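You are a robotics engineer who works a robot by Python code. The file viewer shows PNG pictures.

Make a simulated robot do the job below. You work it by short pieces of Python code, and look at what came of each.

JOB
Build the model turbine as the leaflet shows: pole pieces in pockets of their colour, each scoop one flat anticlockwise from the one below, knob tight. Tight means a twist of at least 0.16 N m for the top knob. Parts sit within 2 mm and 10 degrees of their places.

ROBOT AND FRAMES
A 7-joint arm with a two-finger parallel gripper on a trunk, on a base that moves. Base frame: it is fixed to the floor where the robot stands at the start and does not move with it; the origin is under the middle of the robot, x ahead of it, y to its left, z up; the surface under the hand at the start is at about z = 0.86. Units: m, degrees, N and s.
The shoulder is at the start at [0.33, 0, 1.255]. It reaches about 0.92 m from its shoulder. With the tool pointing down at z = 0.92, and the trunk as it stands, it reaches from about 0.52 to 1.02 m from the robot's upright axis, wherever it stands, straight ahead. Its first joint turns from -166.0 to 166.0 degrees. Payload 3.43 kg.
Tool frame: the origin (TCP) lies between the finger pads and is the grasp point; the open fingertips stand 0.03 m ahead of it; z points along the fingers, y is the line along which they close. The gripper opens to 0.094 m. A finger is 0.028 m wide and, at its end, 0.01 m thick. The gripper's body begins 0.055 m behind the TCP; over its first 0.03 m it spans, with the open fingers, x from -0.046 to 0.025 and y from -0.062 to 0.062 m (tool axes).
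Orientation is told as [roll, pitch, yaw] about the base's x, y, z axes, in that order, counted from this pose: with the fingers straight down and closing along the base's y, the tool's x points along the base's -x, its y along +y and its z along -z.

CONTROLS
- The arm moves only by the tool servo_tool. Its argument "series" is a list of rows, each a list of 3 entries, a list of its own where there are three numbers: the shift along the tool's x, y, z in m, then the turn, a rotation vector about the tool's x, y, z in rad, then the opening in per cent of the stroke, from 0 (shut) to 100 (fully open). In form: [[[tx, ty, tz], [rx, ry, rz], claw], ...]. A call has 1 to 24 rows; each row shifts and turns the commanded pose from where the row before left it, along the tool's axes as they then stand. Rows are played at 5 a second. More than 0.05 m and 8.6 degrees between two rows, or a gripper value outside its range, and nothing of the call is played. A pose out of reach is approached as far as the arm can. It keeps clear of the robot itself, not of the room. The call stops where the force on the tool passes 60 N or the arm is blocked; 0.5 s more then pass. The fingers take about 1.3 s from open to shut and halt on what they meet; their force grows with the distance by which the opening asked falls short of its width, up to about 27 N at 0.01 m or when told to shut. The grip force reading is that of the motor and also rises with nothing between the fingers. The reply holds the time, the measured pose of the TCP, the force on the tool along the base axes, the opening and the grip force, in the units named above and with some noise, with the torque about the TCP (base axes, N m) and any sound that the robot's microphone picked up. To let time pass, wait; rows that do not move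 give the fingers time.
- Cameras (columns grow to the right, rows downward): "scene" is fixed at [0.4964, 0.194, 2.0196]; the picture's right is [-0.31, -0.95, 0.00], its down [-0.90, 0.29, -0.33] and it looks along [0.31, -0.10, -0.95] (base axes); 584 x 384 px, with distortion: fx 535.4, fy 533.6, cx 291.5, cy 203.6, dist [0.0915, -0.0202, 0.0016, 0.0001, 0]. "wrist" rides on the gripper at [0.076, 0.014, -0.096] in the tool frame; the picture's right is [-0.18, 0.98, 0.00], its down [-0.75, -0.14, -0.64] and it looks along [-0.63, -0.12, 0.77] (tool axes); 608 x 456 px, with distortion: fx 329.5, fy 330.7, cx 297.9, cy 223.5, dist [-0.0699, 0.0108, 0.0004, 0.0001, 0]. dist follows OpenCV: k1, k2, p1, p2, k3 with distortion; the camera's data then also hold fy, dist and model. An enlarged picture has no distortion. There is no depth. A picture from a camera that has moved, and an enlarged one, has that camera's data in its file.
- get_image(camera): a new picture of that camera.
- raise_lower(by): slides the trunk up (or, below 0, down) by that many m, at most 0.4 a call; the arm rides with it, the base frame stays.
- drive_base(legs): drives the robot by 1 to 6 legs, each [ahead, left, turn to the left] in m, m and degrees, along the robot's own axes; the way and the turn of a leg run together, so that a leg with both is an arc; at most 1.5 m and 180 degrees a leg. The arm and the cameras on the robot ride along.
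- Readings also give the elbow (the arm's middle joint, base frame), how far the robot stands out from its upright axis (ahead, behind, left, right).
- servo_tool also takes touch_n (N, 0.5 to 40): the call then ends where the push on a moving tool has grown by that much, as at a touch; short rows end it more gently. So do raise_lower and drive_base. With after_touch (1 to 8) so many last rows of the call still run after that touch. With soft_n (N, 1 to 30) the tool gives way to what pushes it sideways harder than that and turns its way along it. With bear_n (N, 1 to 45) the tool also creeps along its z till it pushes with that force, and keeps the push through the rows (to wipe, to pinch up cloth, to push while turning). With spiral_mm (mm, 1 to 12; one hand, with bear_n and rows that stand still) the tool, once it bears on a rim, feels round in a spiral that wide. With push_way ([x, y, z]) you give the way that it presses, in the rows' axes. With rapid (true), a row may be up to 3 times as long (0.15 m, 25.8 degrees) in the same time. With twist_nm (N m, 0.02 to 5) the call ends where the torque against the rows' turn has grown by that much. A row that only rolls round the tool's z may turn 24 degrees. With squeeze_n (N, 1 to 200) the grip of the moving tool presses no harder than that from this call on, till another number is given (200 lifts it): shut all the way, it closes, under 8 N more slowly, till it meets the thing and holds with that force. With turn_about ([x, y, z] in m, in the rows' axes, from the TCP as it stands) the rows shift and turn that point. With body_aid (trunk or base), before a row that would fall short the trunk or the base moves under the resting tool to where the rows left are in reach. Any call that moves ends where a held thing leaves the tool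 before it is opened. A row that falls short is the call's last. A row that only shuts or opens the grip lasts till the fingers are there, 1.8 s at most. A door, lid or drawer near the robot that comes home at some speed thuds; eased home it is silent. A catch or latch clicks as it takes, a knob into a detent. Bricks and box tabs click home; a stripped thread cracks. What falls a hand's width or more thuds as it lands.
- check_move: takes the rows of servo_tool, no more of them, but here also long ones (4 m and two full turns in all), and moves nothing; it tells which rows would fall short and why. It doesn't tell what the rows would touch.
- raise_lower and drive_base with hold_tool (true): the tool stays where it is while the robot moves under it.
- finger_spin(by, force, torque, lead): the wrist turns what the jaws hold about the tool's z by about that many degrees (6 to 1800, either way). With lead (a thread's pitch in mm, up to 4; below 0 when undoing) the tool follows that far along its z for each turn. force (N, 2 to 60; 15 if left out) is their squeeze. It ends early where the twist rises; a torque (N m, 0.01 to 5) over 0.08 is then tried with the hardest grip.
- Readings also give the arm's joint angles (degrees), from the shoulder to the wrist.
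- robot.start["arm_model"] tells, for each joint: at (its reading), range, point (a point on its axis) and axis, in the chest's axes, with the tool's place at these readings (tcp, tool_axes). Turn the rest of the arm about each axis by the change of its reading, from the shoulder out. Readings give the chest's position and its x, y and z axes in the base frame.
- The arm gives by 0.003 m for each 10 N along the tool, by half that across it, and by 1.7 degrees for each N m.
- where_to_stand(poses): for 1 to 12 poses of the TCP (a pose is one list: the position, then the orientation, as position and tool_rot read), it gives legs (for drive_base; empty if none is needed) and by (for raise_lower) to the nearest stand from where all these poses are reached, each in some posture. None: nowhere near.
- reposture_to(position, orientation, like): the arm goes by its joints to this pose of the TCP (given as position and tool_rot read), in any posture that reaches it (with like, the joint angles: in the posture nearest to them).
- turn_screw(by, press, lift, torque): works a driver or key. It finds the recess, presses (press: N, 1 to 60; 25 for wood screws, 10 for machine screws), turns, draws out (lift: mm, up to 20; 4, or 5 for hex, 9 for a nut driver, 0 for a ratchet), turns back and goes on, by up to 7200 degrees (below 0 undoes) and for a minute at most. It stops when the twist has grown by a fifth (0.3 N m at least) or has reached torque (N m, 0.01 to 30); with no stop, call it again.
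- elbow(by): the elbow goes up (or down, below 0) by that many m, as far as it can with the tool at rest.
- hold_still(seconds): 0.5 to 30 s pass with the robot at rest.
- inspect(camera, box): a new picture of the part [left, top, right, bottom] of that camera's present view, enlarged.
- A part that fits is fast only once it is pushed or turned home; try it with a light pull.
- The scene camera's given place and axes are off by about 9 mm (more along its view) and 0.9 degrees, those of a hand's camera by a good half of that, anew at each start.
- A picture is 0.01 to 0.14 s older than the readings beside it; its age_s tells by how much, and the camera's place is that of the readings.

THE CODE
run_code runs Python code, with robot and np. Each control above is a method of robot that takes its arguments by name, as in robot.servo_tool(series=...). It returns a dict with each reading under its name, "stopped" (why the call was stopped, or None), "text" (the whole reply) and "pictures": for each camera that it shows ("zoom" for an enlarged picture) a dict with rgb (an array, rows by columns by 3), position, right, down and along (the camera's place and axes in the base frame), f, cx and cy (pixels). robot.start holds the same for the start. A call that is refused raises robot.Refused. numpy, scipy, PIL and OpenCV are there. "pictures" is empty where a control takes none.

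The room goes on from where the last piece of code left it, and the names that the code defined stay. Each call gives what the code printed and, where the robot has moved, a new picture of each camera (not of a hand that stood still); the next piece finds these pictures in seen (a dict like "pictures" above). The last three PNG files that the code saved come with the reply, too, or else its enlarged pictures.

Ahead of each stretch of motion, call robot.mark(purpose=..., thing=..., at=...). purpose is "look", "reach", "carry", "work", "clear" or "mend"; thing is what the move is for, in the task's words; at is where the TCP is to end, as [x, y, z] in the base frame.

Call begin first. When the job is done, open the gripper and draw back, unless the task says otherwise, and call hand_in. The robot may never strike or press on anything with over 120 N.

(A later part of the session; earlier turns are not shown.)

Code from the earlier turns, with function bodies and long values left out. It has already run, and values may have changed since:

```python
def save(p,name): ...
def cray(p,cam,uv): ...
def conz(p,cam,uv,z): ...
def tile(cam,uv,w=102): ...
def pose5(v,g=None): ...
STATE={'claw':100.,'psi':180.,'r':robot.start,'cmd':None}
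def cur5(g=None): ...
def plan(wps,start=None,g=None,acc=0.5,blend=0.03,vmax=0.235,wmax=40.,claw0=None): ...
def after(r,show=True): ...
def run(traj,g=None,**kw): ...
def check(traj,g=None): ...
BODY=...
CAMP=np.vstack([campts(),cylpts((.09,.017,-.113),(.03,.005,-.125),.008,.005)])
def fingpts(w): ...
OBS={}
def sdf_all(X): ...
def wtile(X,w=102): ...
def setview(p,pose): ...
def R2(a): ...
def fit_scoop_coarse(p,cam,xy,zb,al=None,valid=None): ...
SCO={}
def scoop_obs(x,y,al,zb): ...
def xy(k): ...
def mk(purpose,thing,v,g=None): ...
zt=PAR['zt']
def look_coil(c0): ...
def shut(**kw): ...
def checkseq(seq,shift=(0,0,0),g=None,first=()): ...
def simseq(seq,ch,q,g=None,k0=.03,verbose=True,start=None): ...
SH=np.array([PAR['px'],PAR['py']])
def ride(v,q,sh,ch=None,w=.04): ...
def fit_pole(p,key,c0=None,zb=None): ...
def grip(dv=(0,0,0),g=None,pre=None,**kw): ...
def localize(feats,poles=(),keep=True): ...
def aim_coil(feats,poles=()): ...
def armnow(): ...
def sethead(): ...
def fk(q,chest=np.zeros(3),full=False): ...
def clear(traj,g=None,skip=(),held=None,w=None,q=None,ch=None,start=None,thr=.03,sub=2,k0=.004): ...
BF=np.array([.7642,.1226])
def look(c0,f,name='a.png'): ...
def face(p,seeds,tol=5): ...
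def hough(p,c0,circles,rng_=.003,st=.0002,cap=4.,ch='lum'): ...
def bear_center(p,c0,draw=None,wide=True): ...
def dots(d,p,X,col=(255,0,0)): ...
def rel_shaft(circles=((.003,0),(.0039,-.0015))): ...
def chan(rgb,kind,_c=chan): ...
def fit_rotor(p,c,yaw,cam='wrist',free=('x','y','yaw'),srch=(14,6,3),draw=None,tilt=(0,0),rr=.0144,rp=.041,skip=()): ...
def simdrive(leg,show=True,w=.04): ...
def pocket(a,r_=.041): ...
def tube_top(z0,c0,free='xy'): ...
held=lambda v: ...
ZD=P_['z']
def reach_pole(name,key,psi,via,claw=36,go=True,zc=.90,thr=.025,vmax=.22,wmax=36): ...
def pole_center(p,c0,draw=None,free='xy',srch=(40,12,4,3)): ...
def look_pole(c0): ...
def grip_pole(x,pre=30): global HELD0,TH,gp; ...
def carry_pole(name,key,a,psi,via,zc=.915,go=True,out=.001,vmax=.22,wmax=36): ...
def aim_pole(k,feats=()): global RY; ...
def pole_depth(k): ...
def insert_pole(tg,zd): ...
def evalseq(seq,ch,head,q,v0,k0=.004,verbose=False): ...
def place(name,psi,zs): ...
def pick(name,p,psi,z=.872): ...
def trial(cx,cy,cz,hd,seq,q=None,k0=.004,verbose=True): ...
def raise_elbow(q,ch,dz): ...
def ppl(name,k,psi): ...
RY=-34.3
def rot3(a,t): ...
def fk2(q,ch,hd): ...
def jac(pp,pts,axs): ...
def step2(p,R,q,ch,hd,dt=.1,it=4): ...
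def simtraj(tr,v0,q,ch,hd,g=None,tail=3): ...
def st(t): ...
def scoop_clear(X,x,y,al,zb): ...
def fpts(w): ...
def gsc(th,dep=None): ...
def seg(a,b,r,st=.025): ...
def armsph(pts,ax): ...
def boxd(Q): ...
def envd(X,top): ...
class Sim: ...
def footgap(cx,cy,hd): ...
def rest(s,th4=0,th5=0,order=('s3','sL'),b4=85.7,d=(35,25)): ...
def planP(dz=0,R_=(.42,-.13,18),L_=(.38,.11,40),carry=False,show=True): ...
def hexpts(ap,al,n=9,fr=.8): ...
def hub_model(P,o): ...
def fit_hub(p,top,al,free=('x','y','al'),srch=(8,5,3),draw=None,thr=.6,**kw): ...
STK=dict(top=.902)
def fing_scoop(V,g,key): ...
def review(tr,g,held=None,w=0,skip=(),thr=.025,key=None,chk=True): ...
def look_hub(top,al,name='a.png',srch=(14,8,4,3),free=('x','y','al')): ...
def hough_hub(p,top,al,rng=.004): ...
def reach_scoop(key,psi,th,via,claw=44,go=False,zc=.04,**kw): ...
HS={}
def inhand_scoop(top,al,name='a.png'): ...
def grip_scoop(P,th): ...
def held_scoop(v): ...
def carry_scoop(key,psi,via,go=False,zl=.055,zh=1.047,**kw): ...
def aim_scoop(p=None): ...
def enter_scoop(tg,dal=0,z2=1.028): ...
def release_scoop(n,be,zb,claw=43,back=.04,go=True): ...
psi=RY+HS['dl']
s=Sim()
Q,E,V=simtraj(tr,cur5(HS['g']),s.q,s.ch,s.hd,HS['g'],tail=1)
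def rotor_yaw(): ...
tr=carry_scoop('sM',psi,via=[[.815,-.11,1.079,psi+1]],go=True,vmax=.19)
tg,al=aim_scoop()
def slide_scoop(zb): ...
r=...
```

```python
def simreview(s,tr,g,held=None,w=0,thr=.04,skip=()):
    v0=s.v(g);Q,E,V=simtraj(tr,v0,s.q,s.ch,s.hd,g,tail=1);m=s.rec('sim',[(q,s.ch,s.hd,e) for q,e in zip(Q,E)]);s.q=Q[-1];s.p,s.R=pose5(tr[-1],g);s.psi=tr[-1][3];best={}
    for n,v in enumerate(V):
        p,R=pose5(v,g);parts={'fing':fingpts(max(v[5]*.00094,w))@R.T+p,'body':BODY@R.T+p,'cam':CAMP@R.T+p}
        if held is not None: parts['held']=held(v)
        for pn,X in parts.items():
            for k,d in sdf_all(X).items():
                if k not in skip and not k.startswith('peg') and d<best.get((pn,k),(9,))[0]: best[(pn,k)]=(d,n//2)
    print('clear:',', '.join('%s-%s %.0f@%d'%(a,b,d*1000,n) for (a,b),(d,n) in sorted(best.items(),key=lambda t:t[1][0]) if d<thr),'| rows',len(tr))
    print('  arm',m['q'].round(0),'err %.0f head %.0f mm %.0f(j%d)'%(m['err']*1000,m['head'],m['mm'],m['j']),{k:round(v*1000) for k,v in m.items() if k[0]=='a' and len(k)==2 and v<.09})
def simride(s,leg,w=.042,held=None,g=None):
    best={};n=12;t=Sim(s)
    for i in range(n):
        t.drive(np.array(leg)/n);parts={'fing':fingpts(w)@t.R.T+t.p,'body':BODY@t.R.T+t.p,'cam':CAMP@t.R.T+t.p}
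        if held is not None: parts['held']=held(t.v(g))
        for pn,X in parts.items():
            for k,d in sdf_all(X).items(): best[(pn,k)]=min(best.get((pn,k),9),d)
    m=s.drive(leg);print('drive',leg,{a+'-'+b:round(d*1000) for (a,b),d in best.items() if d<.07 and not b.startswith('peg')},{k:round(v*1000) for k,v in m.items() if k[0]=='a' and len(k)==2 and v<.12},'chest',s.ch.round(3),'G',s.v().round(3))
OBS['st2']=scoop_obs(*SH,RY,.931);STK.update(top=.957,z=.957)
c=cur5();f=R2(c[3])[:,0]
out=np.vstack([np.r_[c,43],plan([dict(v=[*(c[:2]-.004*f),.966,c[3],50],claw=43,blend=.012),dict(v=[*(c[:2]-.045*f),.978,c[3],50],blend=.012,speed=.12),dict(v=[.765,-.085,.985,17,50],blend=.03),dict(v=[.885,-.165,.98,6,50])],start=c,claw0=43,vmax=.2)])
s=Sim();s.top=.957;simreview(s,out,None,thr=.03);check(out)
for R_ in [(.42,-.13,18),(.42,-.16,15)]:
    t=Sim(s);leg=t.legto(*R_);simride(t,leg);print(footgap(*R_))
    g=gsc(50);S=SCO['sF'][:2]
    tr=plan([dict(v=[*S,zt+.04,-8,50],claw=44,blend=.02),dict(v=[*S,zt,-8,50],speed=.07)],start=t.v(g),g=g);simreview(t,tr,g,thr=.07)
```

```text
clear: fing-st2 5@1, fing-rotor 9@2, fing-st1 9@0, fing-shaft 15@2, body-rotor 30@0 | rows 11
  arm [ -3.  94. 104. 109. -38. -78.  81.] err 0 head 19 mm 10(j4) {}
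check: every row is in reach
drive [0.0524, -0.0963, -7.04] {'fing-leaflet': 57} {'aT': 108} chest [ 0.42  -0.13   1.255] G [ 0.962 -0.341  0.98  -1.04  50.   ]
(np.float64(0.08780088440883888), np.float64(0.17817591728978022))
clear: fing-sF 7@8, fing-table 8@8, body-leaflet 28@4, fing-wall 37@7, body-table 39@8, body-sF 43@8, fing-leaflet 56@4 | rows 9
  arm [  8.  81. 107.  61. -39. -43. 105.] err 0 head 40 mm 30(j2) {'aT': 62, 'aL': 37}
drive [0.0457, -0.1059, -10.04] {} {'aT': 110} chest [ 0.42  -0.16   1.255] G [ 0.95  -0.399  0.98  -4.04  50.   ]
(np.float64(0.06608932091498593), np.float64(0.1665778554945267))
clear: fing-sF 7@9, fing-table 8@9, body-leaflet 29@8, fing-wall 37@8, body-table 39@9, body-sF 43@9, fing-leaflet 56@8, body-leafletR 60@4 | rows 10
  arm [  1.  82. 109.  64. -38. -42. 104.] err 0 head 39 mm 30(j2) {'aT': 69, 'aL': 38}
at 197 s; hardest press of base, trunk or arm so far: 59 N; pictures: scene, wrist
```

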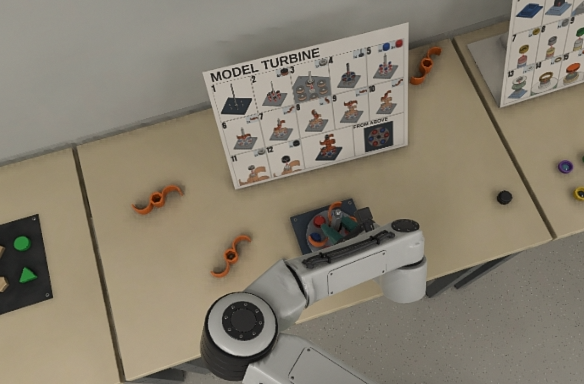

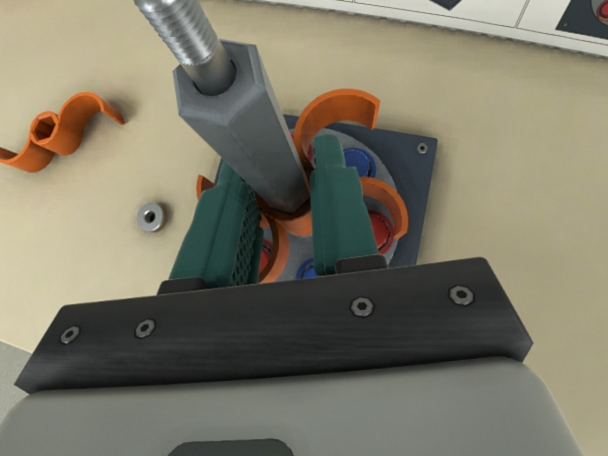

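```python
mk('clear','scoop',out[-1]);r=run(out)
if not r['stopped']:
    s=Sim();s.top=.957;leg=s.legto(.42,-.13,18);simride(s,leg)
    mk('reach','scoop',[*SCO['sF'][:2],zt,-8,50],gsc(50))
    r=robot.drive_base(legs=[leg]);STATE['psi']+=leg[2];after(r);sethead();armnow()
    p=wtile([*SCO['sF'][:2],zt+.02],200);setview(p,STATE['pose']);PF=p;save(p,'a.png')
```

```text
t 200.4 stop None G [ 0.8868 -0.1625  0.9771  6.1376 49.3234] F [0.0, 0.1, -0.2] T [0.01, 0.01, 0.01] w 0.0405 ff 0.0 q [-3.1, 94.2, 103.3, 107.9, -39.2, -77.7, 82.2] chest [0.3212, -0.0216, 1.2505]
   >> ["joints allow a turn about the tool's z of: [120.0, -340.0]", 'hardest press of base, trunk or arm so far: 59 N', 'stops so far: 1']
   err mm/deg [ 1.85  2.55 -2.85  0.14 -0.68] rows 11
drive [0.0522, -0.0966, -7.04] {'fing-leaflet': 53} {'aT': 106} chest [ 0.42 -0.13  1.25] G [ 0.964 -0.339  0.977 -0.902 49.323]
t 201.9 stop None G [ 0.9646 -0.3395  0.9771 -0.9189 49.4024] F [-0.5, 0.4, 0.6] T [-0.03, 0.0, 0.0] w 0.0405 ff 0.1 q [-3.1, 94.2, 103.3, 108.0, -39.1, -77.7, 82.2] chest [0.4203, -0.1293, 1.2499]
   >> ['hardest press of base, trunk or arm so far: 59 N', 'stops so far: 1']
arm now {} elbow [0.7796, -0.0324, 1.2696]
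at 202 s; hardest press of base, trunk or arm so far: 59 N; pictures: scene, wrist, a.png
```

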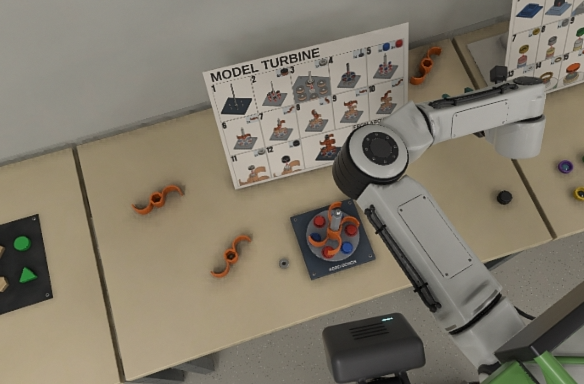

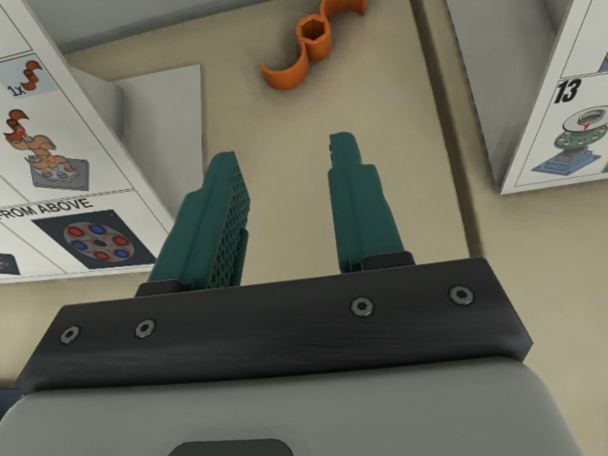

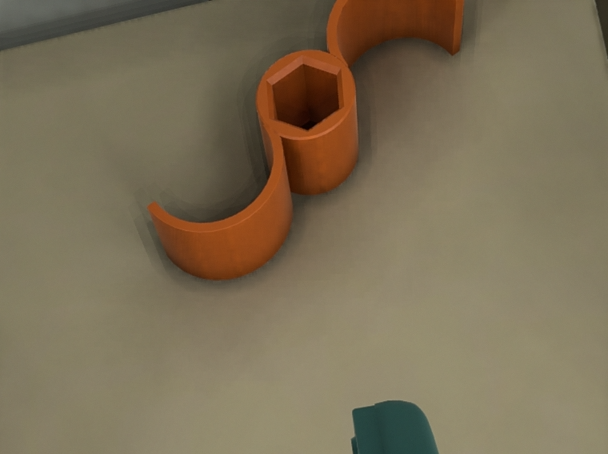

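```python
p=tile('wrist',(312,38),102);setview(p,STATE['pose']);d=p['rgb'].copy()
c0=conz(STATE['pic'] if '_n' in STATE['pic'] else STATE['pic'],'wrist',(312,28),zt+.026);print(c0)
al0=None
x,e=fit_scoop_coarse(PF,'wrist',c0[:2],zt,al=SCO['sF'][2]);print(x,e)
top=hough_hub(p,np.r_[x[:2],zt+.026],x[2]);P,i=fit_hub(p,top,x[2],draw=d,srch=(5,3));print({k:round(P[k],4) for k in('x','y','al')},i);save(dict(rgb=d),'a.png')
w=dict(STATE['pic']);setview(w,STATE['pose'])
# leaflet's right edge: intersect its image points with the leaflet plane
for uv in[(30,0),(100,112),(165,225),(178,232)]:
    o,dv=cray(w,'wrist',uv);n=np.array([1,-.037,-.563]);t=(.9504+.25*.037-zt*.563-n@o)/(n@dv);print('left leaflet edge',(o+t*dv).round(4))
print('stand corner',conz(w,'wrist',(201,65),zt+.002),'right leaflet corner',conz(w,'wrist',(499,195),zt),'wall',conz(w,'wrist',(150,30),zt),conz(w,'wrist',(270,2),zt))
```

```text
[ 1.1295 -0.3635  0.8855]
[  1.1299  -0.3636 115.8558] 0.009151457090383489
{'x': np.float64(1.13), 'y': np.float64(-0.3636), 'al': np.float64(115.9799)} {'n': 80, 'of': 98, 'rms': 0.43}
left leaflet edge [ 1.0494 -0.2489  1.0353]
left leaflet edge [ 1.0231 -0.2451  0.9884]
left leaflet edge [ 0.9768 -0.2326  0.9053]
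left leaflet edge [ 0.9718 -0.2382  0.8967]
stand corner [ 1.1372 -0.2535  0.8615] right leaflet corner [ 0.9687 -0.4897  0.8595] wall [ 1.1943 -0.1999  0.8595] [ 1.1921 -0.3276  0.8595]
at 202 s; hardest press of base, trunk or arm so far: 59 N; pictures: a.png
```

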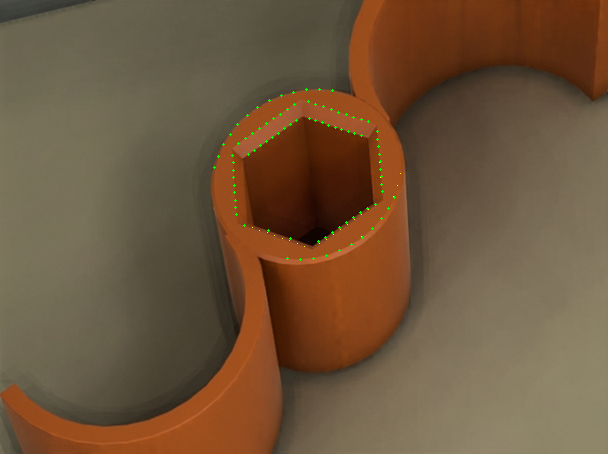

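```python
SCO['sF']=np.array([1.130,-.3636,116.0]);OBS['sF']=scoop_obs(*SCO['sF'],zt)
P=reach_scoop('sF',-8.5,50,via=[],go=True,zc=.045,vmax=.17)
```

```text
clear: fing-sF 7@9, fing-table 8@9 | rows 10
  arm [  8.  81. 107.  62. -39. -43. 106.] err 0 head 40 mm 30(j2) {'aT': 58, 'aL': 35} blade 8.1@9
check: every row is in reach
t 204.9 stop None G [ 1.1302 -0.365   0.8679 -8.465  49.719 ] F [-0.3, -0.7, 0.3] T [-0.01, 0.02, 0.0] w 0.0405 ff 0.2 q [7.9, 81.2, 106.3, 61.7, -39.3, -43.7, 106.3] chest [0.4192, -0.1301, 1.2505]
   >> ["joints allow a turn about the tool's z of: [90.0, -360.0]", 'hardest press of base, trunk or arm so far: 59 N', 'stops so far: 1']
   err mm/deg [-0.9  -1.24  0.1   0.04 -0.28] rows 10
arm now {'shaft': 79, 'rotor': 97, 'leaflet': 39} elbow [0.7841, -0.1013, 1.1828]
  hub 1.1302 -0.3648 116.0 {'n': 90, 'of': 107, 'rms': 0.48} hand rel (fwd,left,up) mm [-1.  -0.2  0.1] delta 55.5
at 205 s; hardest press of base, trunk or arm so far: 59 N; pictures: scene, wrist, a.png
```

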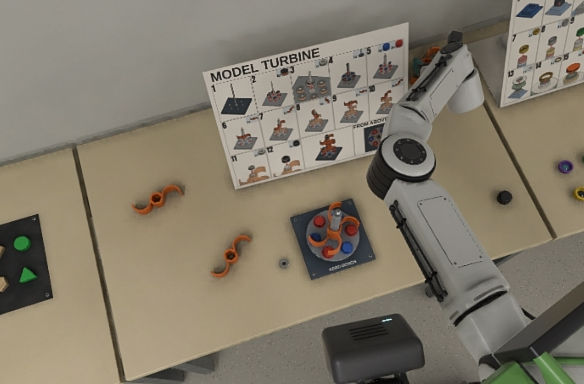

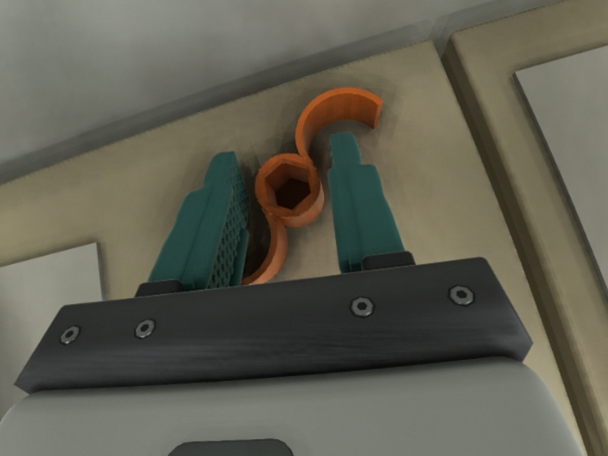

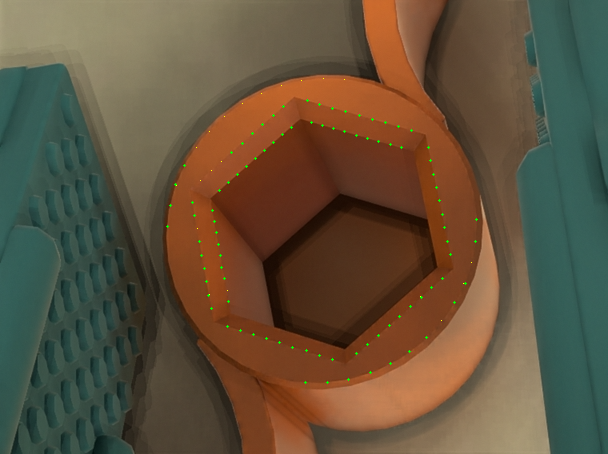

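```python
P=grip_scoop(P,50);OBS.pop('sF',None)
g=HS['g'];th=HS['th'];c=cur5(g);psi3=RY+60+HS['dl'];print(psi3)
back=plan([dict(v=[*c[:2],zt+.04,c[3],th],claw=0,blend=.03),dict(v=[.99,-.35,.97,-4,th],blend=.05),dict(v=[.86,-.305,1.075,38,th])],g=g,vmax=.2,wmax=34)
s=Sim();s.top=.957;simreview(s,back,g,held=held_scoop,w=.0288,thr=.06)
def tail(s):
    s.place(3,psi3,50,lift=False)
    s.move('up',[[.775,-.03,1.10,90,30],[.80,.08,1.09,105,5]],(0,0,.03))
    s.pick('s3',112,0,via=[[.93,.30,.95,110,0]]);s.place(4,111,0)
    s.pick('sL',130,0,via=[[.80,.12,1.06,120,0]]);s.place(5,162,0)
    g=(0,0,.03);s.move('bF',[[.765,.1,1.07,110,0],[*BF,1.0,100,-4],[*BF,.861,100,-4]],g);s.move('bFtop',[[*BF,1.07,100,-4],[*SH,1.07,100,-4],[*SH,1.04,100,-4]],g)
    s.move('knob',[[*SH,1.07,100,0],[.76,-.12,1.06,100,0],[.757,-.395,.92,100,0],[.757,-.395,.865,100,0]],g);s.move('ktop',[[.757,-.395,.92,100,0],[.76,-.12,1.08,100,0],[*SH,1.08,100,0],[*SH,1.05,100,0]],g)
for L_ in[(.38,.11,40),(.39,.12,35)]:
    t=Sim(s);t.log=[];leg=t.legto(*L_);simride(t,leg,w=.0288,held=held_scoop,g=g);tail(t);t.show()
```

```text
t 205.9 stop None G [ 1.1304 -0.3649  0.8675 -8.4566 49.7062] F [0.3, 0.0, 0.0] T [0.02, -0.03, 0.0] w 0.0273 ff 27.5 q [7.9, 81.1, 106.3, 61.6, -39.3, -43.6, 106.3] chest [0.4192, -0.13, 1.2505]
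   >> ['mean force: [-0.05, -0.16, 0.11]', "joints allow a turn about the tool's z of: [90.0, -360.0]", 'hardest press of base, trunk or arm so far: 59 N', 'stops so far: 1']
  in hand 1.13 -0.3646 116.1 {'n': 70, 'of': 107, 'rms': 0.4} delta 55.5 g [-0.0204 -0.0002  0.0353] th 49.71
81.18417605356284
clear: held-table 6@0, fing-table 14@0, held-wall 24@0, body-leaflet 29@2, fing-wall 38@0, body-table 45@0, held-leaflet 48@4 | rows 13
  arm [   7.  107.   99.  110.  -68. -111.   48.] err 0 head 41 mm 0(j6) {'aT': 60, 'aL': 37}
drive [0.0825, 0.1034, 22.04] {'fing-shaft': 63, 'body-shaft': 55, 'held-shaft': 32, 'held-rotor': 43} {} chest [0.38 0.11 1.25] G [ 0.855  0.113  1.083 60.04  49.706]
drive     [   7  107   99  110  -68 -111   48] err 0 head 50 mm 4(j6) {'bT': 55}
top3      [  32  116  117   98  -98 -109   20] err 0 head 51 mm 0(j6) {'bT': 53}
seat3     [  37  105  126   94  -91 -103   14] err 0 head 76 mm 6(j6) {'bT': 32}
out3      [  43  107  123   90  -96 -107   15] err 0 head 80 mm 8(j6) {'bT': 33}
up        [  -8  112   97  106 -108  -83   20] err 0 head 35 mm 8(j6) {}
pick s3   [  -2   82  108   33 -101  -74   77] err 0 head 27 mm 13(j2) {}
top4      [   0  110   97  108 -107  -78    4] err 0 head 31 mm 14(j2) {}
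seat4     [  2 103 105 108 -98 -72   1] err 0 head 43 mm 15(j2) {'bT': 16}
out4      [   0  109   98  108 -106  -77    4] err 0 head 43 mm 15(j2) {'bT': 21}
pick sL   [-21  92 116  97 -89 -64  15] err 0 head 21 mm 15(j2) {}
top5      [   0  113  100  108 -109  -74  -46] err 0 head 20 mm 11(j2) {}
seat5     [   2  108  106  109 -103  -70  -48] err 0 head 43 mm 12(j2) {'bT': 42}
out5      [   0  112  101  108 -109  -74  -46] err 0 head 43 mm 12(j2) {'bT': 47}
bF        [-18  87 114 110 -81 -65  26] err 0 head 23 mm 12(j2) {'aT': 44, 'bT': 24}
bFtop     [  -2  103   98  110 -101  -75   15] err 0 head 21 mm 18(j2) {'aT': 48, 'bT': 24}
knob      [ 67  84 109  47 -99 -72   7] err 0 head 41 mm 17(j2) {}
ktop      [   0  105   98  108 -103  -78   14] err 0 head 43 mm 16(j2) {}
   chest [0.38 0.11 1.25] hd 40 G [  0.787  -0.012   1.05  100.      0.   ]
drive [0.0857, 0.1395, 17.04] {'fing-shaft': 64, 'body-shaft': 55, 'held-shaft': 33, 'held-rotor': 44} {} chest [0.39 0.12 1.25] G [ 0.863  0.082  1.083 55.04  49.706]
drive     [   7  107   99  110  -68 -111   48] err 0 head 50 mm 4(j6) {'bT': 54}
top3      [  29  116  118   98  -99 -109   18] err 0 head 51 mm 1(j6) {'bT': 52}
seat3     [  34  105  126   95  -93 -103   13] err 0 head 72 mm 7(j6) {'bT': 32}
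out3      [  39  107  123   90  -98 -107   13] err 0 head 77 mm 8(j6) {'bT': 33}
up        [ -12  112   97  107 -108  -82   18] err 0 head 31 mm 8(j2) {}
pick s3   [  -9   83  109   40 -100  -73   73] err 0 head 22 mm 12(j2) {}
top4      [  -4  110   97  109 -107  -77    2] err 0 head 25 mm 14(j2) {}
seat4     [ -1 104 106 110 -98 -71  -1] err 0 head 39 mm 14(j2) {'bT': 16}
out4      [  -4  110   98  109 -107  -76    2] err 0 head 39 mm 14(j2) {'bT': 21}
pick sL   [-26  92 116  99 -88 -64  12] err 0 head 16 mm 14(j2) {}
top5      [  -4  114  100  109 -110  -74  -48] err 0 head 16 mm 10(j2) {}
seat5     [  -1  109  106  110 -103  -69  -50] err 0 head 40 mm 11(j2) {'bT': 42}
out5      [  -3  113  101  110 -109  -73  -48] err 0 head 40 mm 11(j2) {'bT': 47}
bF        [-22  88 114 112 -80 -65  23] err 0 head 19 mm 11(j2) {'aT': 45, 'bT': 24}
bFtop     [  -6  104   98  111 -101  -74   12] err 0 head 17 mm 18(j2) {'aT': 49, 'bT': 24}
knob      [ 63  84 110  46 -99 -72   6] err 0 head 37 mm 16(j2) {}
ktop      [  -3  106   98  110 -103  -77   11] err 0 head 39 mm 15(j2) {}
   chest [0.39 0.12 1.25] hd 35 G [  0.787  -0.012   1.05  100.      0.   ]
at 206 s; hardest press of base, trunk or arm so far: 59 N; pictures: scene, wrist, a.png
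```

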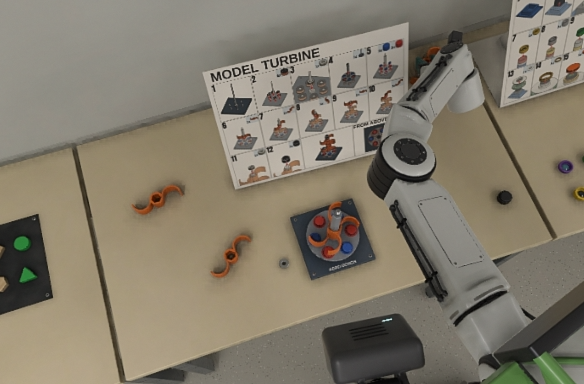

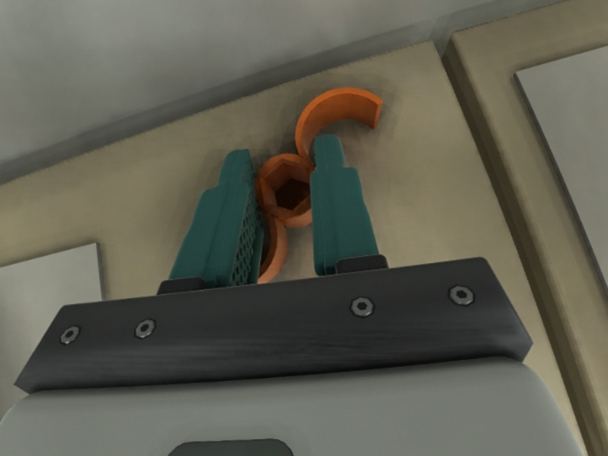

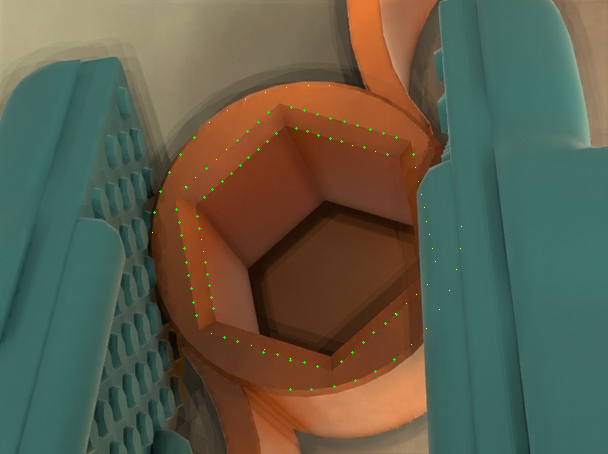

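```python
back=plan([dict(v=[*c[:2],zt+.04,c[3],th],claw=0,blend=.03),dict(v=[.98,-.365,.97,-2,th],blend=.06),dict(v=[.765,-.435,1.085,52,th])],g=g,vmax=.2,wmax=32)
s=Sim();s.top=.957;simreview(s,back,g,held=held_scoop,w=.0288,thr=.07);check(back,g)
t=Sim(s);t.log=[];leg=t.legto(.38,.11,40);simride(t,leg,w=.0288,held=held_scoop,g=g);print(t.v(g))
```

```text
clear: held-table 6@0, fing-table 14@0, held-wall 24@0, body-leaflet 30@0, fing-wall 38@0, body-table 44@0, held-leaflet 57@0, fing-leaflet 64@0, body-leafletR 68@2 | rows 16
  arm [  38.  115.  116.   90.  -94. -111.   29.] err 0 head 44 mm 0(j6) {'aT': 60, 'aL': 36}
check: every row is in reach
drive [0.0825, 0.1034, 22.04] {'fing-shaft': 48, 'fing-rotor': 63, 'held-shaft': 45, 'held-rotor': 57} {} chest [0.38 0.11 1.25] G [ 0.815 -0.043  1.093 74.04  49.706]
[ 0.815  -0.043   1.085  74.04   49.7062]
at 206 s; hardest press of base, trunk or arm so far: 59 N; pictures: scene, wrist
```

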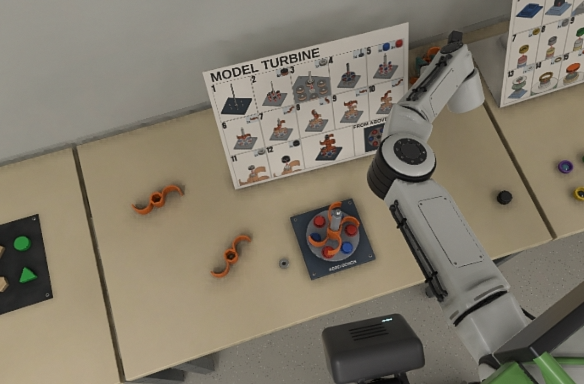

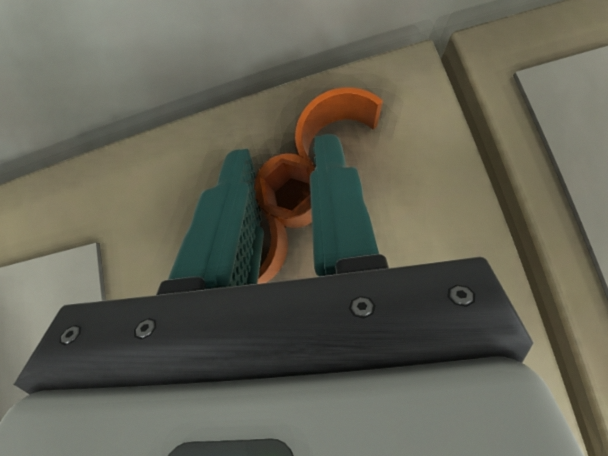

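```python
mk('carry','scoop',[*SH,.957,psi3,th],g);r=run(back,g=g)
if not r['stopped'] and r['width']>.025 and cur5(g)[2]>1.075:
    s=Sim();s.top=.957;leg=s.legto(.38,.11,40);simride(s,leg,w=.0288,held=held_scoop,g=g)
    r=robot.drive_base(legs=[leg]);STATE['psi']+=leg[2];after(r);sethead();armnow()
    o,R=STATE['pose'];top=o+R@HS['top'];p=wtile(top,125);setview(p,STATE['pose']);d=p['rgb'].copy()
    P,i=fit_hub(p,top,cur5()[3]-HS['dl'],draw=d,srch=(5,3));print(top,{k:round(P[k],4) for k in('x','y','z','al')},i);save(dict(rgb=d),'a.png')
    yw,i=rotor_yaw()
```

```text
t 209.8 stop None G [ 0.7631 -0.4342  1.0915 52.0191 50.1745] F [-0.2, -0.3, -0.7] T [0.0, 0.02, 0.02] w 0.0273 ff 27.2 q [37.2, 113.1, 113.1, 90.4, -91.6, -113.6, 28.3] chest [0.4194, -0.129, 1.2483]
   >> ["joints allow a turn about the tool's z of: [140.0, -200.0]", 'hardest press of base, trunk or arm so far: 59 N', 'stops so far: 1']
   err mm/deg [-2.32  0.59 -1.54  0.02  0.47] rows 16
drive [0.0818, 0.1027, 22.04] {'fing-shaft': 48, 'fing-rotor': 62, 'held-shaft': 44, 'held-rotor': 55} {} chest [0.38  0.11  1.248] G [ 0.813 -0.044  1.091 74.059 50.174]
t 211.5 stop None G [ 0.812  -0.0415  1.092  74.2375 50.1801] F [0.6, -0.3, -0.3] T [0.0, 0.0, 0.01] w 0.0273 ff 27.0 q [37.3, 113.1, 113.1, 90.3, -91.6, -113.6, 28.4] chest [0.3785, 0.1119, 1.2494]
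   >> ['hardest press of base, trunk or arm so far: 59 N', 'stops so far: 1']
arm now {} elbow [0.7255, 0.0973, 1.3807]
[ 0.8117 -0.042   1.11  ] {'x': np.float64(0.8117), 'y': np.float64(-0.0422), 'z': np.float64(1.11), 'al': np.float64(18.8142)} {'n': 76, 'of': 108, 'rms': 0.5}
  rotor {'x': np.float64(0.7841), 'y': np.float64(0.0019), 'yaw': np.float64(-33.981)} {'n': 61, 'rms': 0.4, 'sd': {'x': np.float64(7e-05), 'y': np.float64(6e-05), 'yaw': np.float64(0.00193)}}
at 211 s; hardest press of base, trunk or arm so far: 59 N; pictures: scene, wrist, a.png, c.png
```

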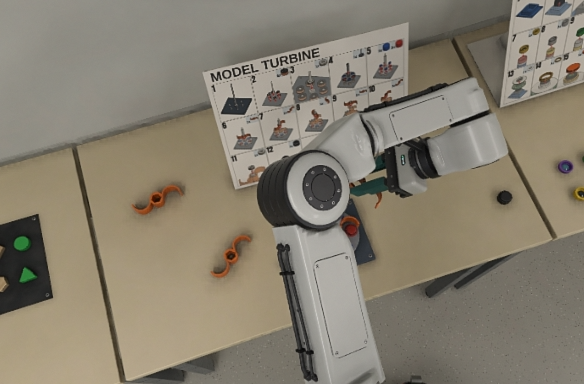

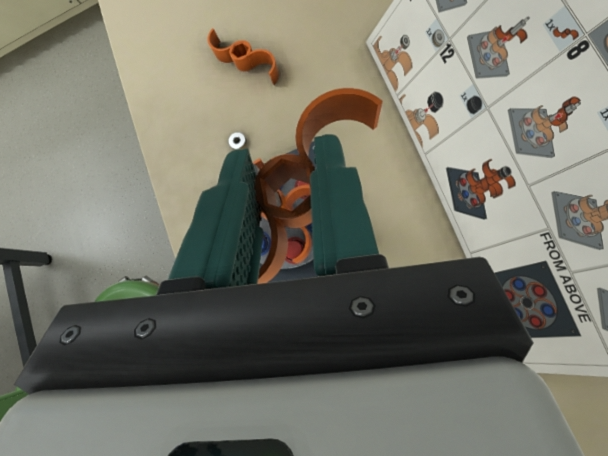

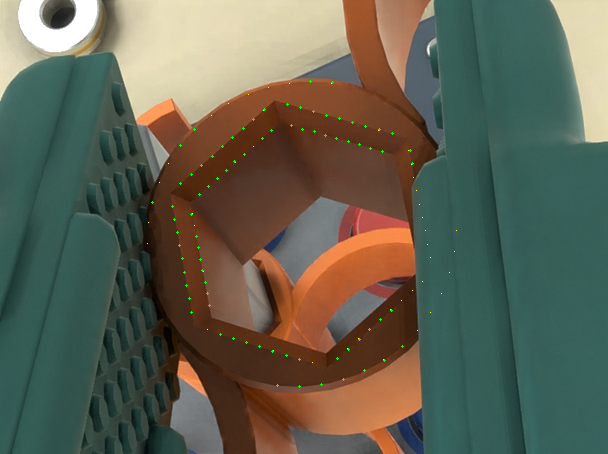

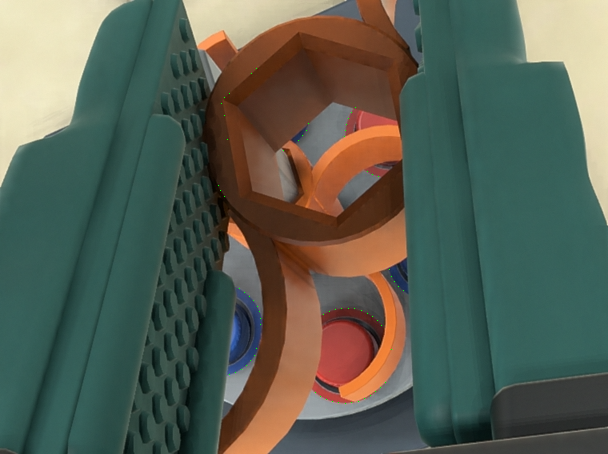

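```python
RY=-34.2;psi3=RY+60+HS['dl']
tr=carry_scoop('sF',psi3,via=[],zl=0,go=True,vmax=.12,wmax=20)
tg,al=aim_scoop()
```

```text
clear: held-shaft 9@5, fing-shaft 10@6, held-rotor 10@6, fing-rotor 18@6 | rows 7
  arm [  34.  115.  120.   97.  -98. -107.   19.] err 0 head 76 mm 3(j6) {} 
check: every row is in reach
t 214.0 stop None G [ 0.7842  0.0045  1.0547 81.1897 49.5326] F [-0.9, 0.0, -0.5] T [0.03, -0.03, -0.05] w 0.0273 ff 27.2 q [32.1, 111.5, 116.0, 97.4, -94.6, -110.3, 18.3] chest [0.379, 0.1112, 1.25]
   >> ["joints allow a turn about the tool's z of: [150.0, -190.0]", 'hardest press of base, trunk or arm so far: 59 N', 'stops so far: 1']
   err mm/deg [-0.63  1.84 -0.27 -0.09 -0.17] rows 7
arm now {} elbow [0.7291, 0.1269, 1.37]
  hub [0.784 0.004] al 25.6 moved in hand mm [ 0.  -0.2] {'n': 77, 'of': 108, 'rms': 0.34} shaft [0.7843 0.002 ] 90 off mm [ 0.3 -2. ]
at 214 s; hardest press of base, trunk or arm so far: 59 N; pictures: scene, wrist, a.png
```

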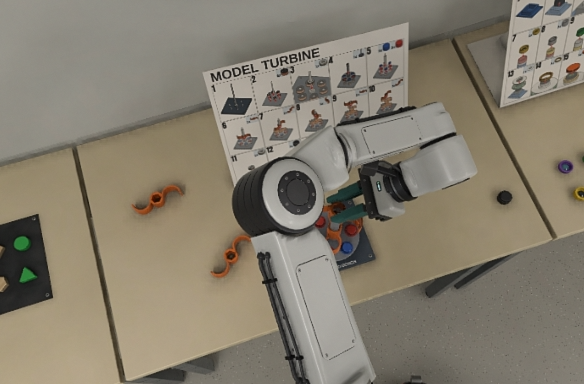

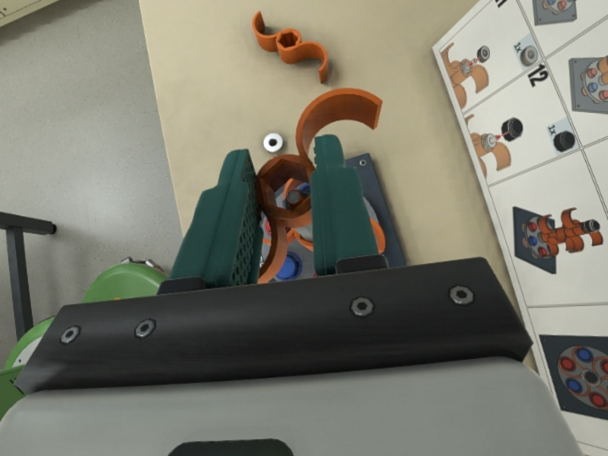

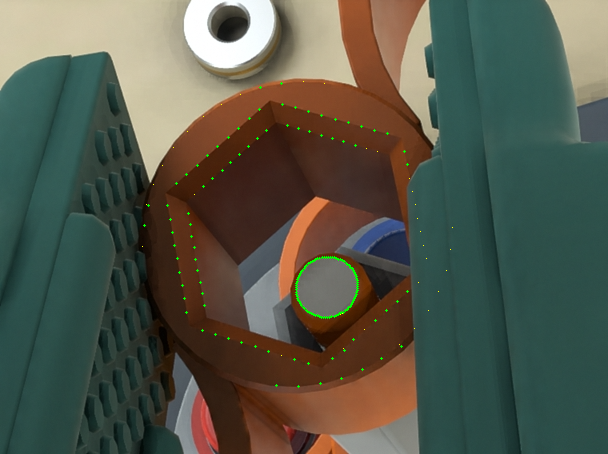

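```python
r=enter_scoop(tg,RY+60-al)
if not r['stopped'] and np.linalg.norm(r['force'])<6: r=slide_scoop(.957)
```

```text
t 215.4 stop None G [ 0.7841  0.0027  1.0357 81.1632 49.6542] F [0.4, 0.0, -0.3] T [0.0, 0.0, -0.01] w 0.0273 ff 27.1 q [32.9, 109.2, 117.0, 96.5, -93.4, -109.9, 17.7] chest [0.379, 0.1111, 1.25]
   >> ["joints allow a turn about the tool's z of: [150.0, -190.0]", 'hardest press of base, trunk or arm so far: 59 N', 'stops so far: 1']
   err mm/deg [-0.55  0.16 -0.3  -0.26 -0.05] rows 5
  now [ 0.7838  0.0024  1.0277 81.1632 49.6542]
t 217.6 stop None G [ 0.7852  0.0026  0.9657 81.2049 50.1068] F [-1.4, -0.3, 3.9] T [0.04, 0.05, 0.02] w 0.0273 ff 27.0 q [35.1, 101.0, 120.7, 93.5, -87.5, -107.7, 14.6] chest [0.3789, 0.1111, 1.2501]
   >> ["joints allow a turn about the tool's z of: [150.0, -180.0]", 'hardest press of base, trunk or arm so far: 59 N', 'stops so far: 1']
   err mm/deg [0.79 0.   1.94 0.04 0.4 ] rows 8
  seat [ 0.785   0.0023  0.9577 81.2049 50.1068] wanted 0.957
at 218 s; hardest press of base, trunk or arm so far: 59 N; pictures: scene, wrist
```

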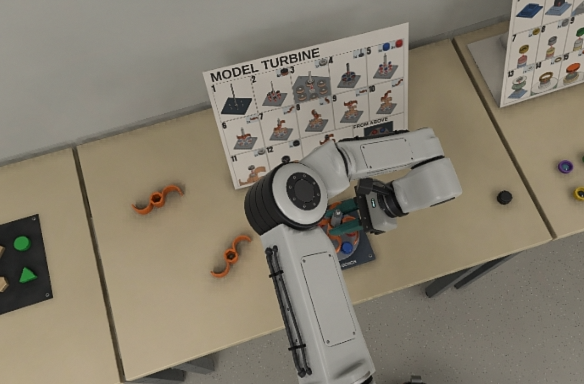

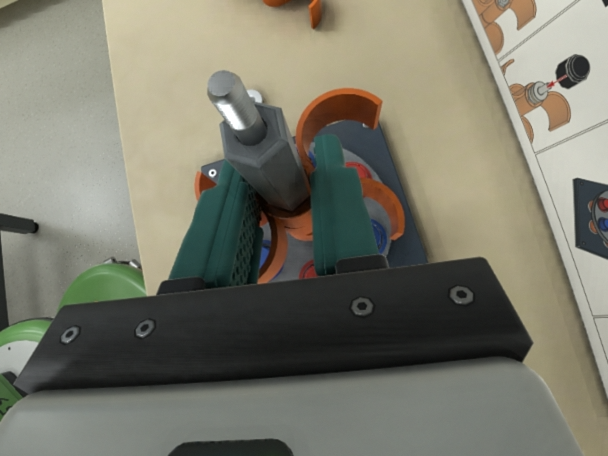

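```python
OBS['st3']=scoop_obs(*SH,RY+60,.957);STK.update(top=.983,z=.983)
c=cur5();f=R2(c[3])[:,0]
out=np.vstack([np.r_[c,43],plan([dict(v=[*(c[:2]-.003*f),.995,c[3],49],claw=43,blend=.012),dict(v=[*(c[:2]-.003*f),1.068,c[3]+3,34])],start=c,claw0=43,vmax=.2,wmax=36)])
s=Sim();s.top=.983;simreview(s,out,None,thr=.03);check(out)
g=gsc(0);S=SCO['s3'][:2]
tr=plan([dict(v=[.85,.12,1.068,100,12],claw=44,blend=.05),dict(v=[*S,zt+.045,112,0],blend=.02),dict(v=[*S,zt,112,0],speed=.07)],start=s.v(g),g=g,vmax=.21,wmax=36);print(s.v(g));simreview(s,tr,g,thr=.06)
```

```text
clear: fing-st3 6@1, fing-rotor 9@1, fing-st2 10@0, fing-shaft 16@1 | rows 7
  arm [  22.  112.  107.  100.  -98. -103.   20.] err 0 head 65 mm 7(j6) {}
check: every row is in reach
[ 0.7864  0.0154  1.0696 84.2049 34.    ]
clear: fing-s3 7@15, fing-table 8@16, fing-shaft 9@0, fing-rotor 31@0 | rows 17
  arm [ -2.  81. 104.  33. -97. -75.  77.] err 0 head 33 mm 12(j2) {}
at 218 s; hardest press of base, trunk or arm so far: 59 N; pictures: scene, wrist
```

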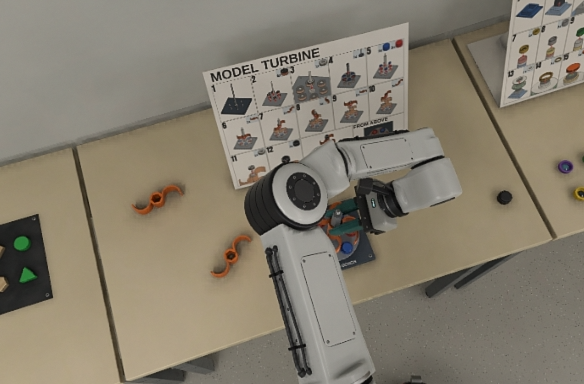

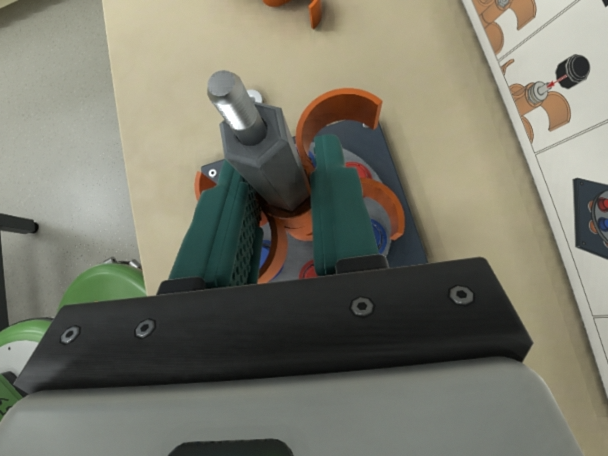

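```python
out=np.vstack([np.r_[c,43],plan([dict(v=[*(c[:2]-.003*f),.995,c[3],49],claw=43,blend=.012),dict(v=[*(c[:2]-.002*f),1.074,c[3]+3,34])],start=c,claw0=43,vmax=.2,wmax=36)])
mk('clear','scoop',out[-1]);r=run(out)
save(wtile(np.r_[SH,.97],200),'b.png')
if not r['stopped']: P=reach_scoop('s3',112,0,via=[[.85,.12,1.072,100,12]],go=True,zc=.045)
```

```text
t 220.3 stop None G [ 0.7837  0.0008  1.073  84.3703 34.0967] F [1.2, -0.5, 0.2] T [0.03, 0.01, 0.01] w 0.0406 ff 0.0 q [21.7, 113.1, 107.1, 100.3, -99.2, -102.5, 20.2] chest [0.379, 0.1111, 1.2505]
   >> ["joints allow a turn about the tool's z of: [150.0, -130.0]", 'hardest press of base, trunk or arm so far: 59 N', 'stops so far: 1']
   err mm/deg [-1.25  0.18 -1.02  0.17  0.1 ] rows 7
clear: fing-s3 7@15, fing-table 8@16, fing-shaft 20@0 | rows 17
  arm [ -2.  81. 105.  33. -98. -74.  77.] err 0 head 34 mm 11(j2) {} blade 13.6@15
check: every row is in reach
t 224.2 stop None G [  0.9998   0.3368   0.8655 111.939   -0.1549] F [1.1, -0.5, 0.7] T [-0.02, 0.0, 0.0] w 0.0406 ff 0.1 q [-1.4, 80.6, 103.5, 32.3, -96.5, -74.7, 77.1] chest [0.3787, 0.1121, 1.2515]
   >> ["joints allow a turn about the tool's z of: [90.0, -250.0]", 'hardest press of base, trunk or arm so far: 59 N', 'stops so far: 1']
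   err mm/deg [ 0.55 -0.45 -1.49 -0.06 -0.15] rows 17
arm now {} elbow [0.676, 0.3305, 1.1838]
  hub 0.9935 0.3491 86.9 {'n': 96, 'of': 108, 'rms': 0.43} hand rel (fwd,left,up) mm [ 0.2 -1.2 -1.5] delta 25.0
at 224 s; hardest press of base, trunk or arm so far: 59 N; pictures: scene, wrist, b.png, a.png
```

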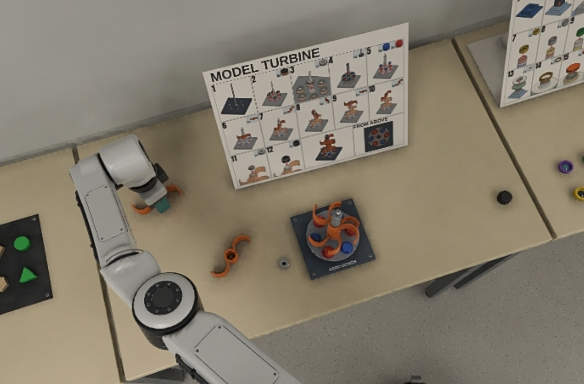

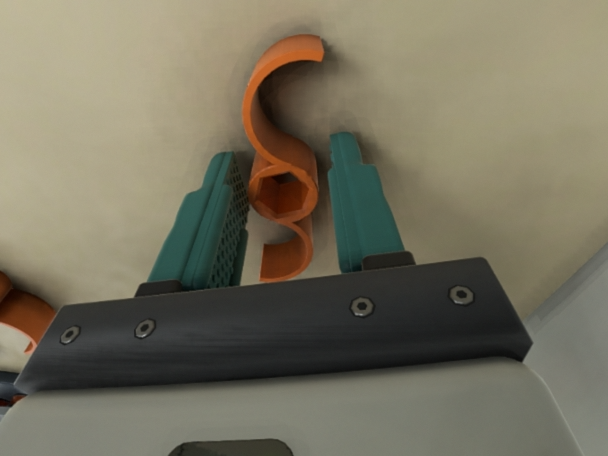

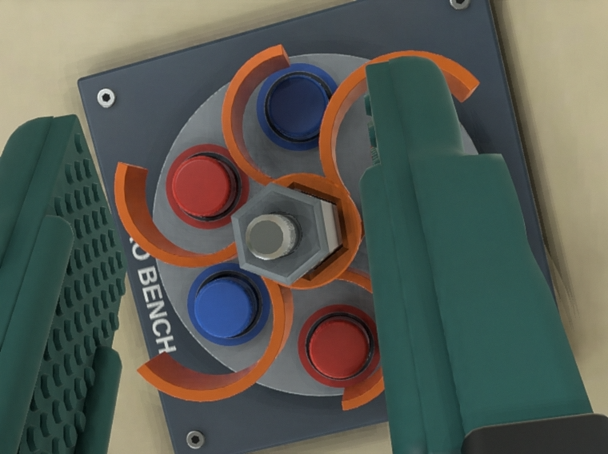

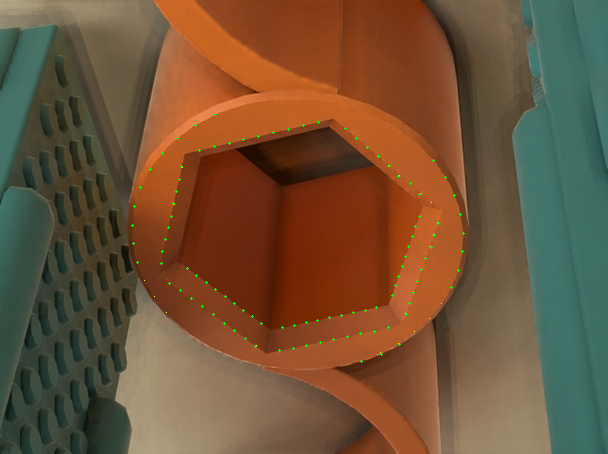

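```python
P=grip_scoop(P,0)
psi=RY+120+HS['dl'];print(psi)
tr=carry_scoop('s3',psi,via=[[.84,.095,1.08,psi]],zh=1.0435)
```

```text
t 225.1 stop None G [  0.9996   0.337    0.8645 111.9058  -0.1407] F [-0.1, 0.4, -0.1] T [0.01, -0.02, 0.04] w 0.0277 ff 27.6 q [-1.4, 80.6, 103.5, 32.3, -96.5, -74.7, 77.2] chest [0.3787, 0.1122, 1.2514]
   >> ['mean force: [0.22, 0.01, -0.21]', "joints allow a turn about the tool's z of: [90.0, -250.0]", 'hardest press of base, trunk or arm so far: 59 N', 'stops so far: 1']
  in hand 0.9945 0.3497 87.1 {'n': 79, 'of': 108, 'rms': 0.34} delta 24.8 g [-0.0003 -0.      0.0355] th -0.14
110.57829379188176
clear: held-table 6@0, held-rotor 7@18, held-shaft 9@17, fing-shaft 10@17, fing-table 11@0, fing-rotor 12@18 | rows 19
  arm [   1.  103.   96.  108. -101.  -80.    3.] err 0 head 30 mm 18(j2) {} 
check: every row is in reach
at 225 s; hardest press of base, trunk or arm so far: 59 N; pictures: scene, wrist, a.png
```

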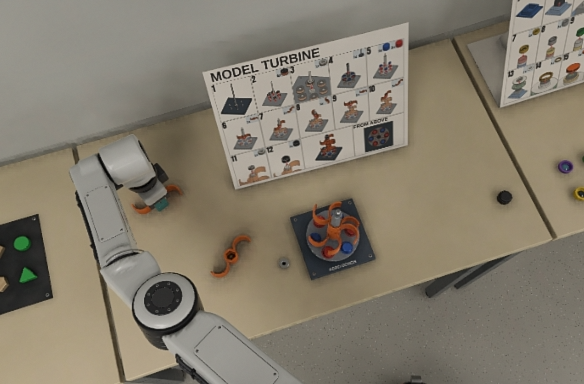

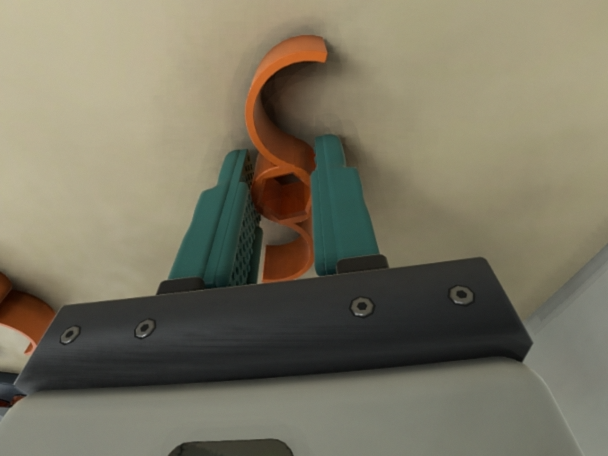

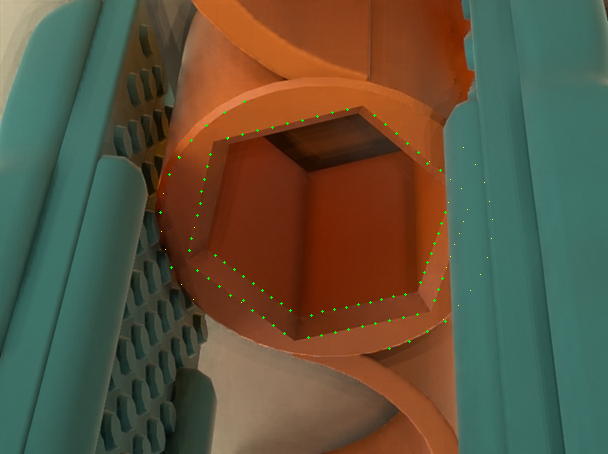

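```python
tr=carry_scoop('s3',psi,via=[[.84,.095,1.08,psi]],zh=1.0435,go=True)
tg,al=aim_scoop();yw,i=rotor_yaw()
```

```text
clear: held-table 6@0, held-rotor 7@18, held-shaft 9@17, fing-shaft 10@17, fing-table 11@0, fing-rotor 12@18 | rows 19
  arm [   1.  103.   96.  108. -101.  -80.    3.] err 0 head 30 mm 18(j2) {} 
check: every row is in reach
t 229.3 stop None G [  0.7916  -0.0117   1.0505 110.875   -0.4864] F [0.0, 0.1, -0.8] T [-0.01, 0.0, -0.02] w 0.0277 ff 26.9 q [1.0, 105.3, 97.2, 107.3, -102.9, -78.4, 3.2] chest [0.3791, 0.1117, 1.2478]
   >> ["joints allow a turn about the tool's z of: [170.0, -150.0]", 'hardest press of base, trunk or arm so far: 59 N', 'stops so far: 1']
   err mm/deg [ 2.12 -1.21  1.91  0.3  -0.35] rows 19
arm now {} elbow [0.679, 0.3104, 1.3416]
  hub [0.7868 0.0011] al 86.1 moved in hand mm [ 0.  -0.1] {'n': 83, 'of': 108, 'rms': 0.46} shaft [0.7843 0.0015] 45 off mm [-2.5  0.4]
  rotor {'x': np.float64(0.7846), 'y': np.float64(0.0012), 'yaw': np.float64(-34.0987)} {'n': 134, 'rms': 0.22, 'sd': {'x': np.float64(4e-05), 'y': np.float64(3e-05), 'yaw': np.float64(0.00073)}}
at 229 s; hardest press of base, trunk or arm so far: 59 N; pictures: scene, wrist, a.png, c.png
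```

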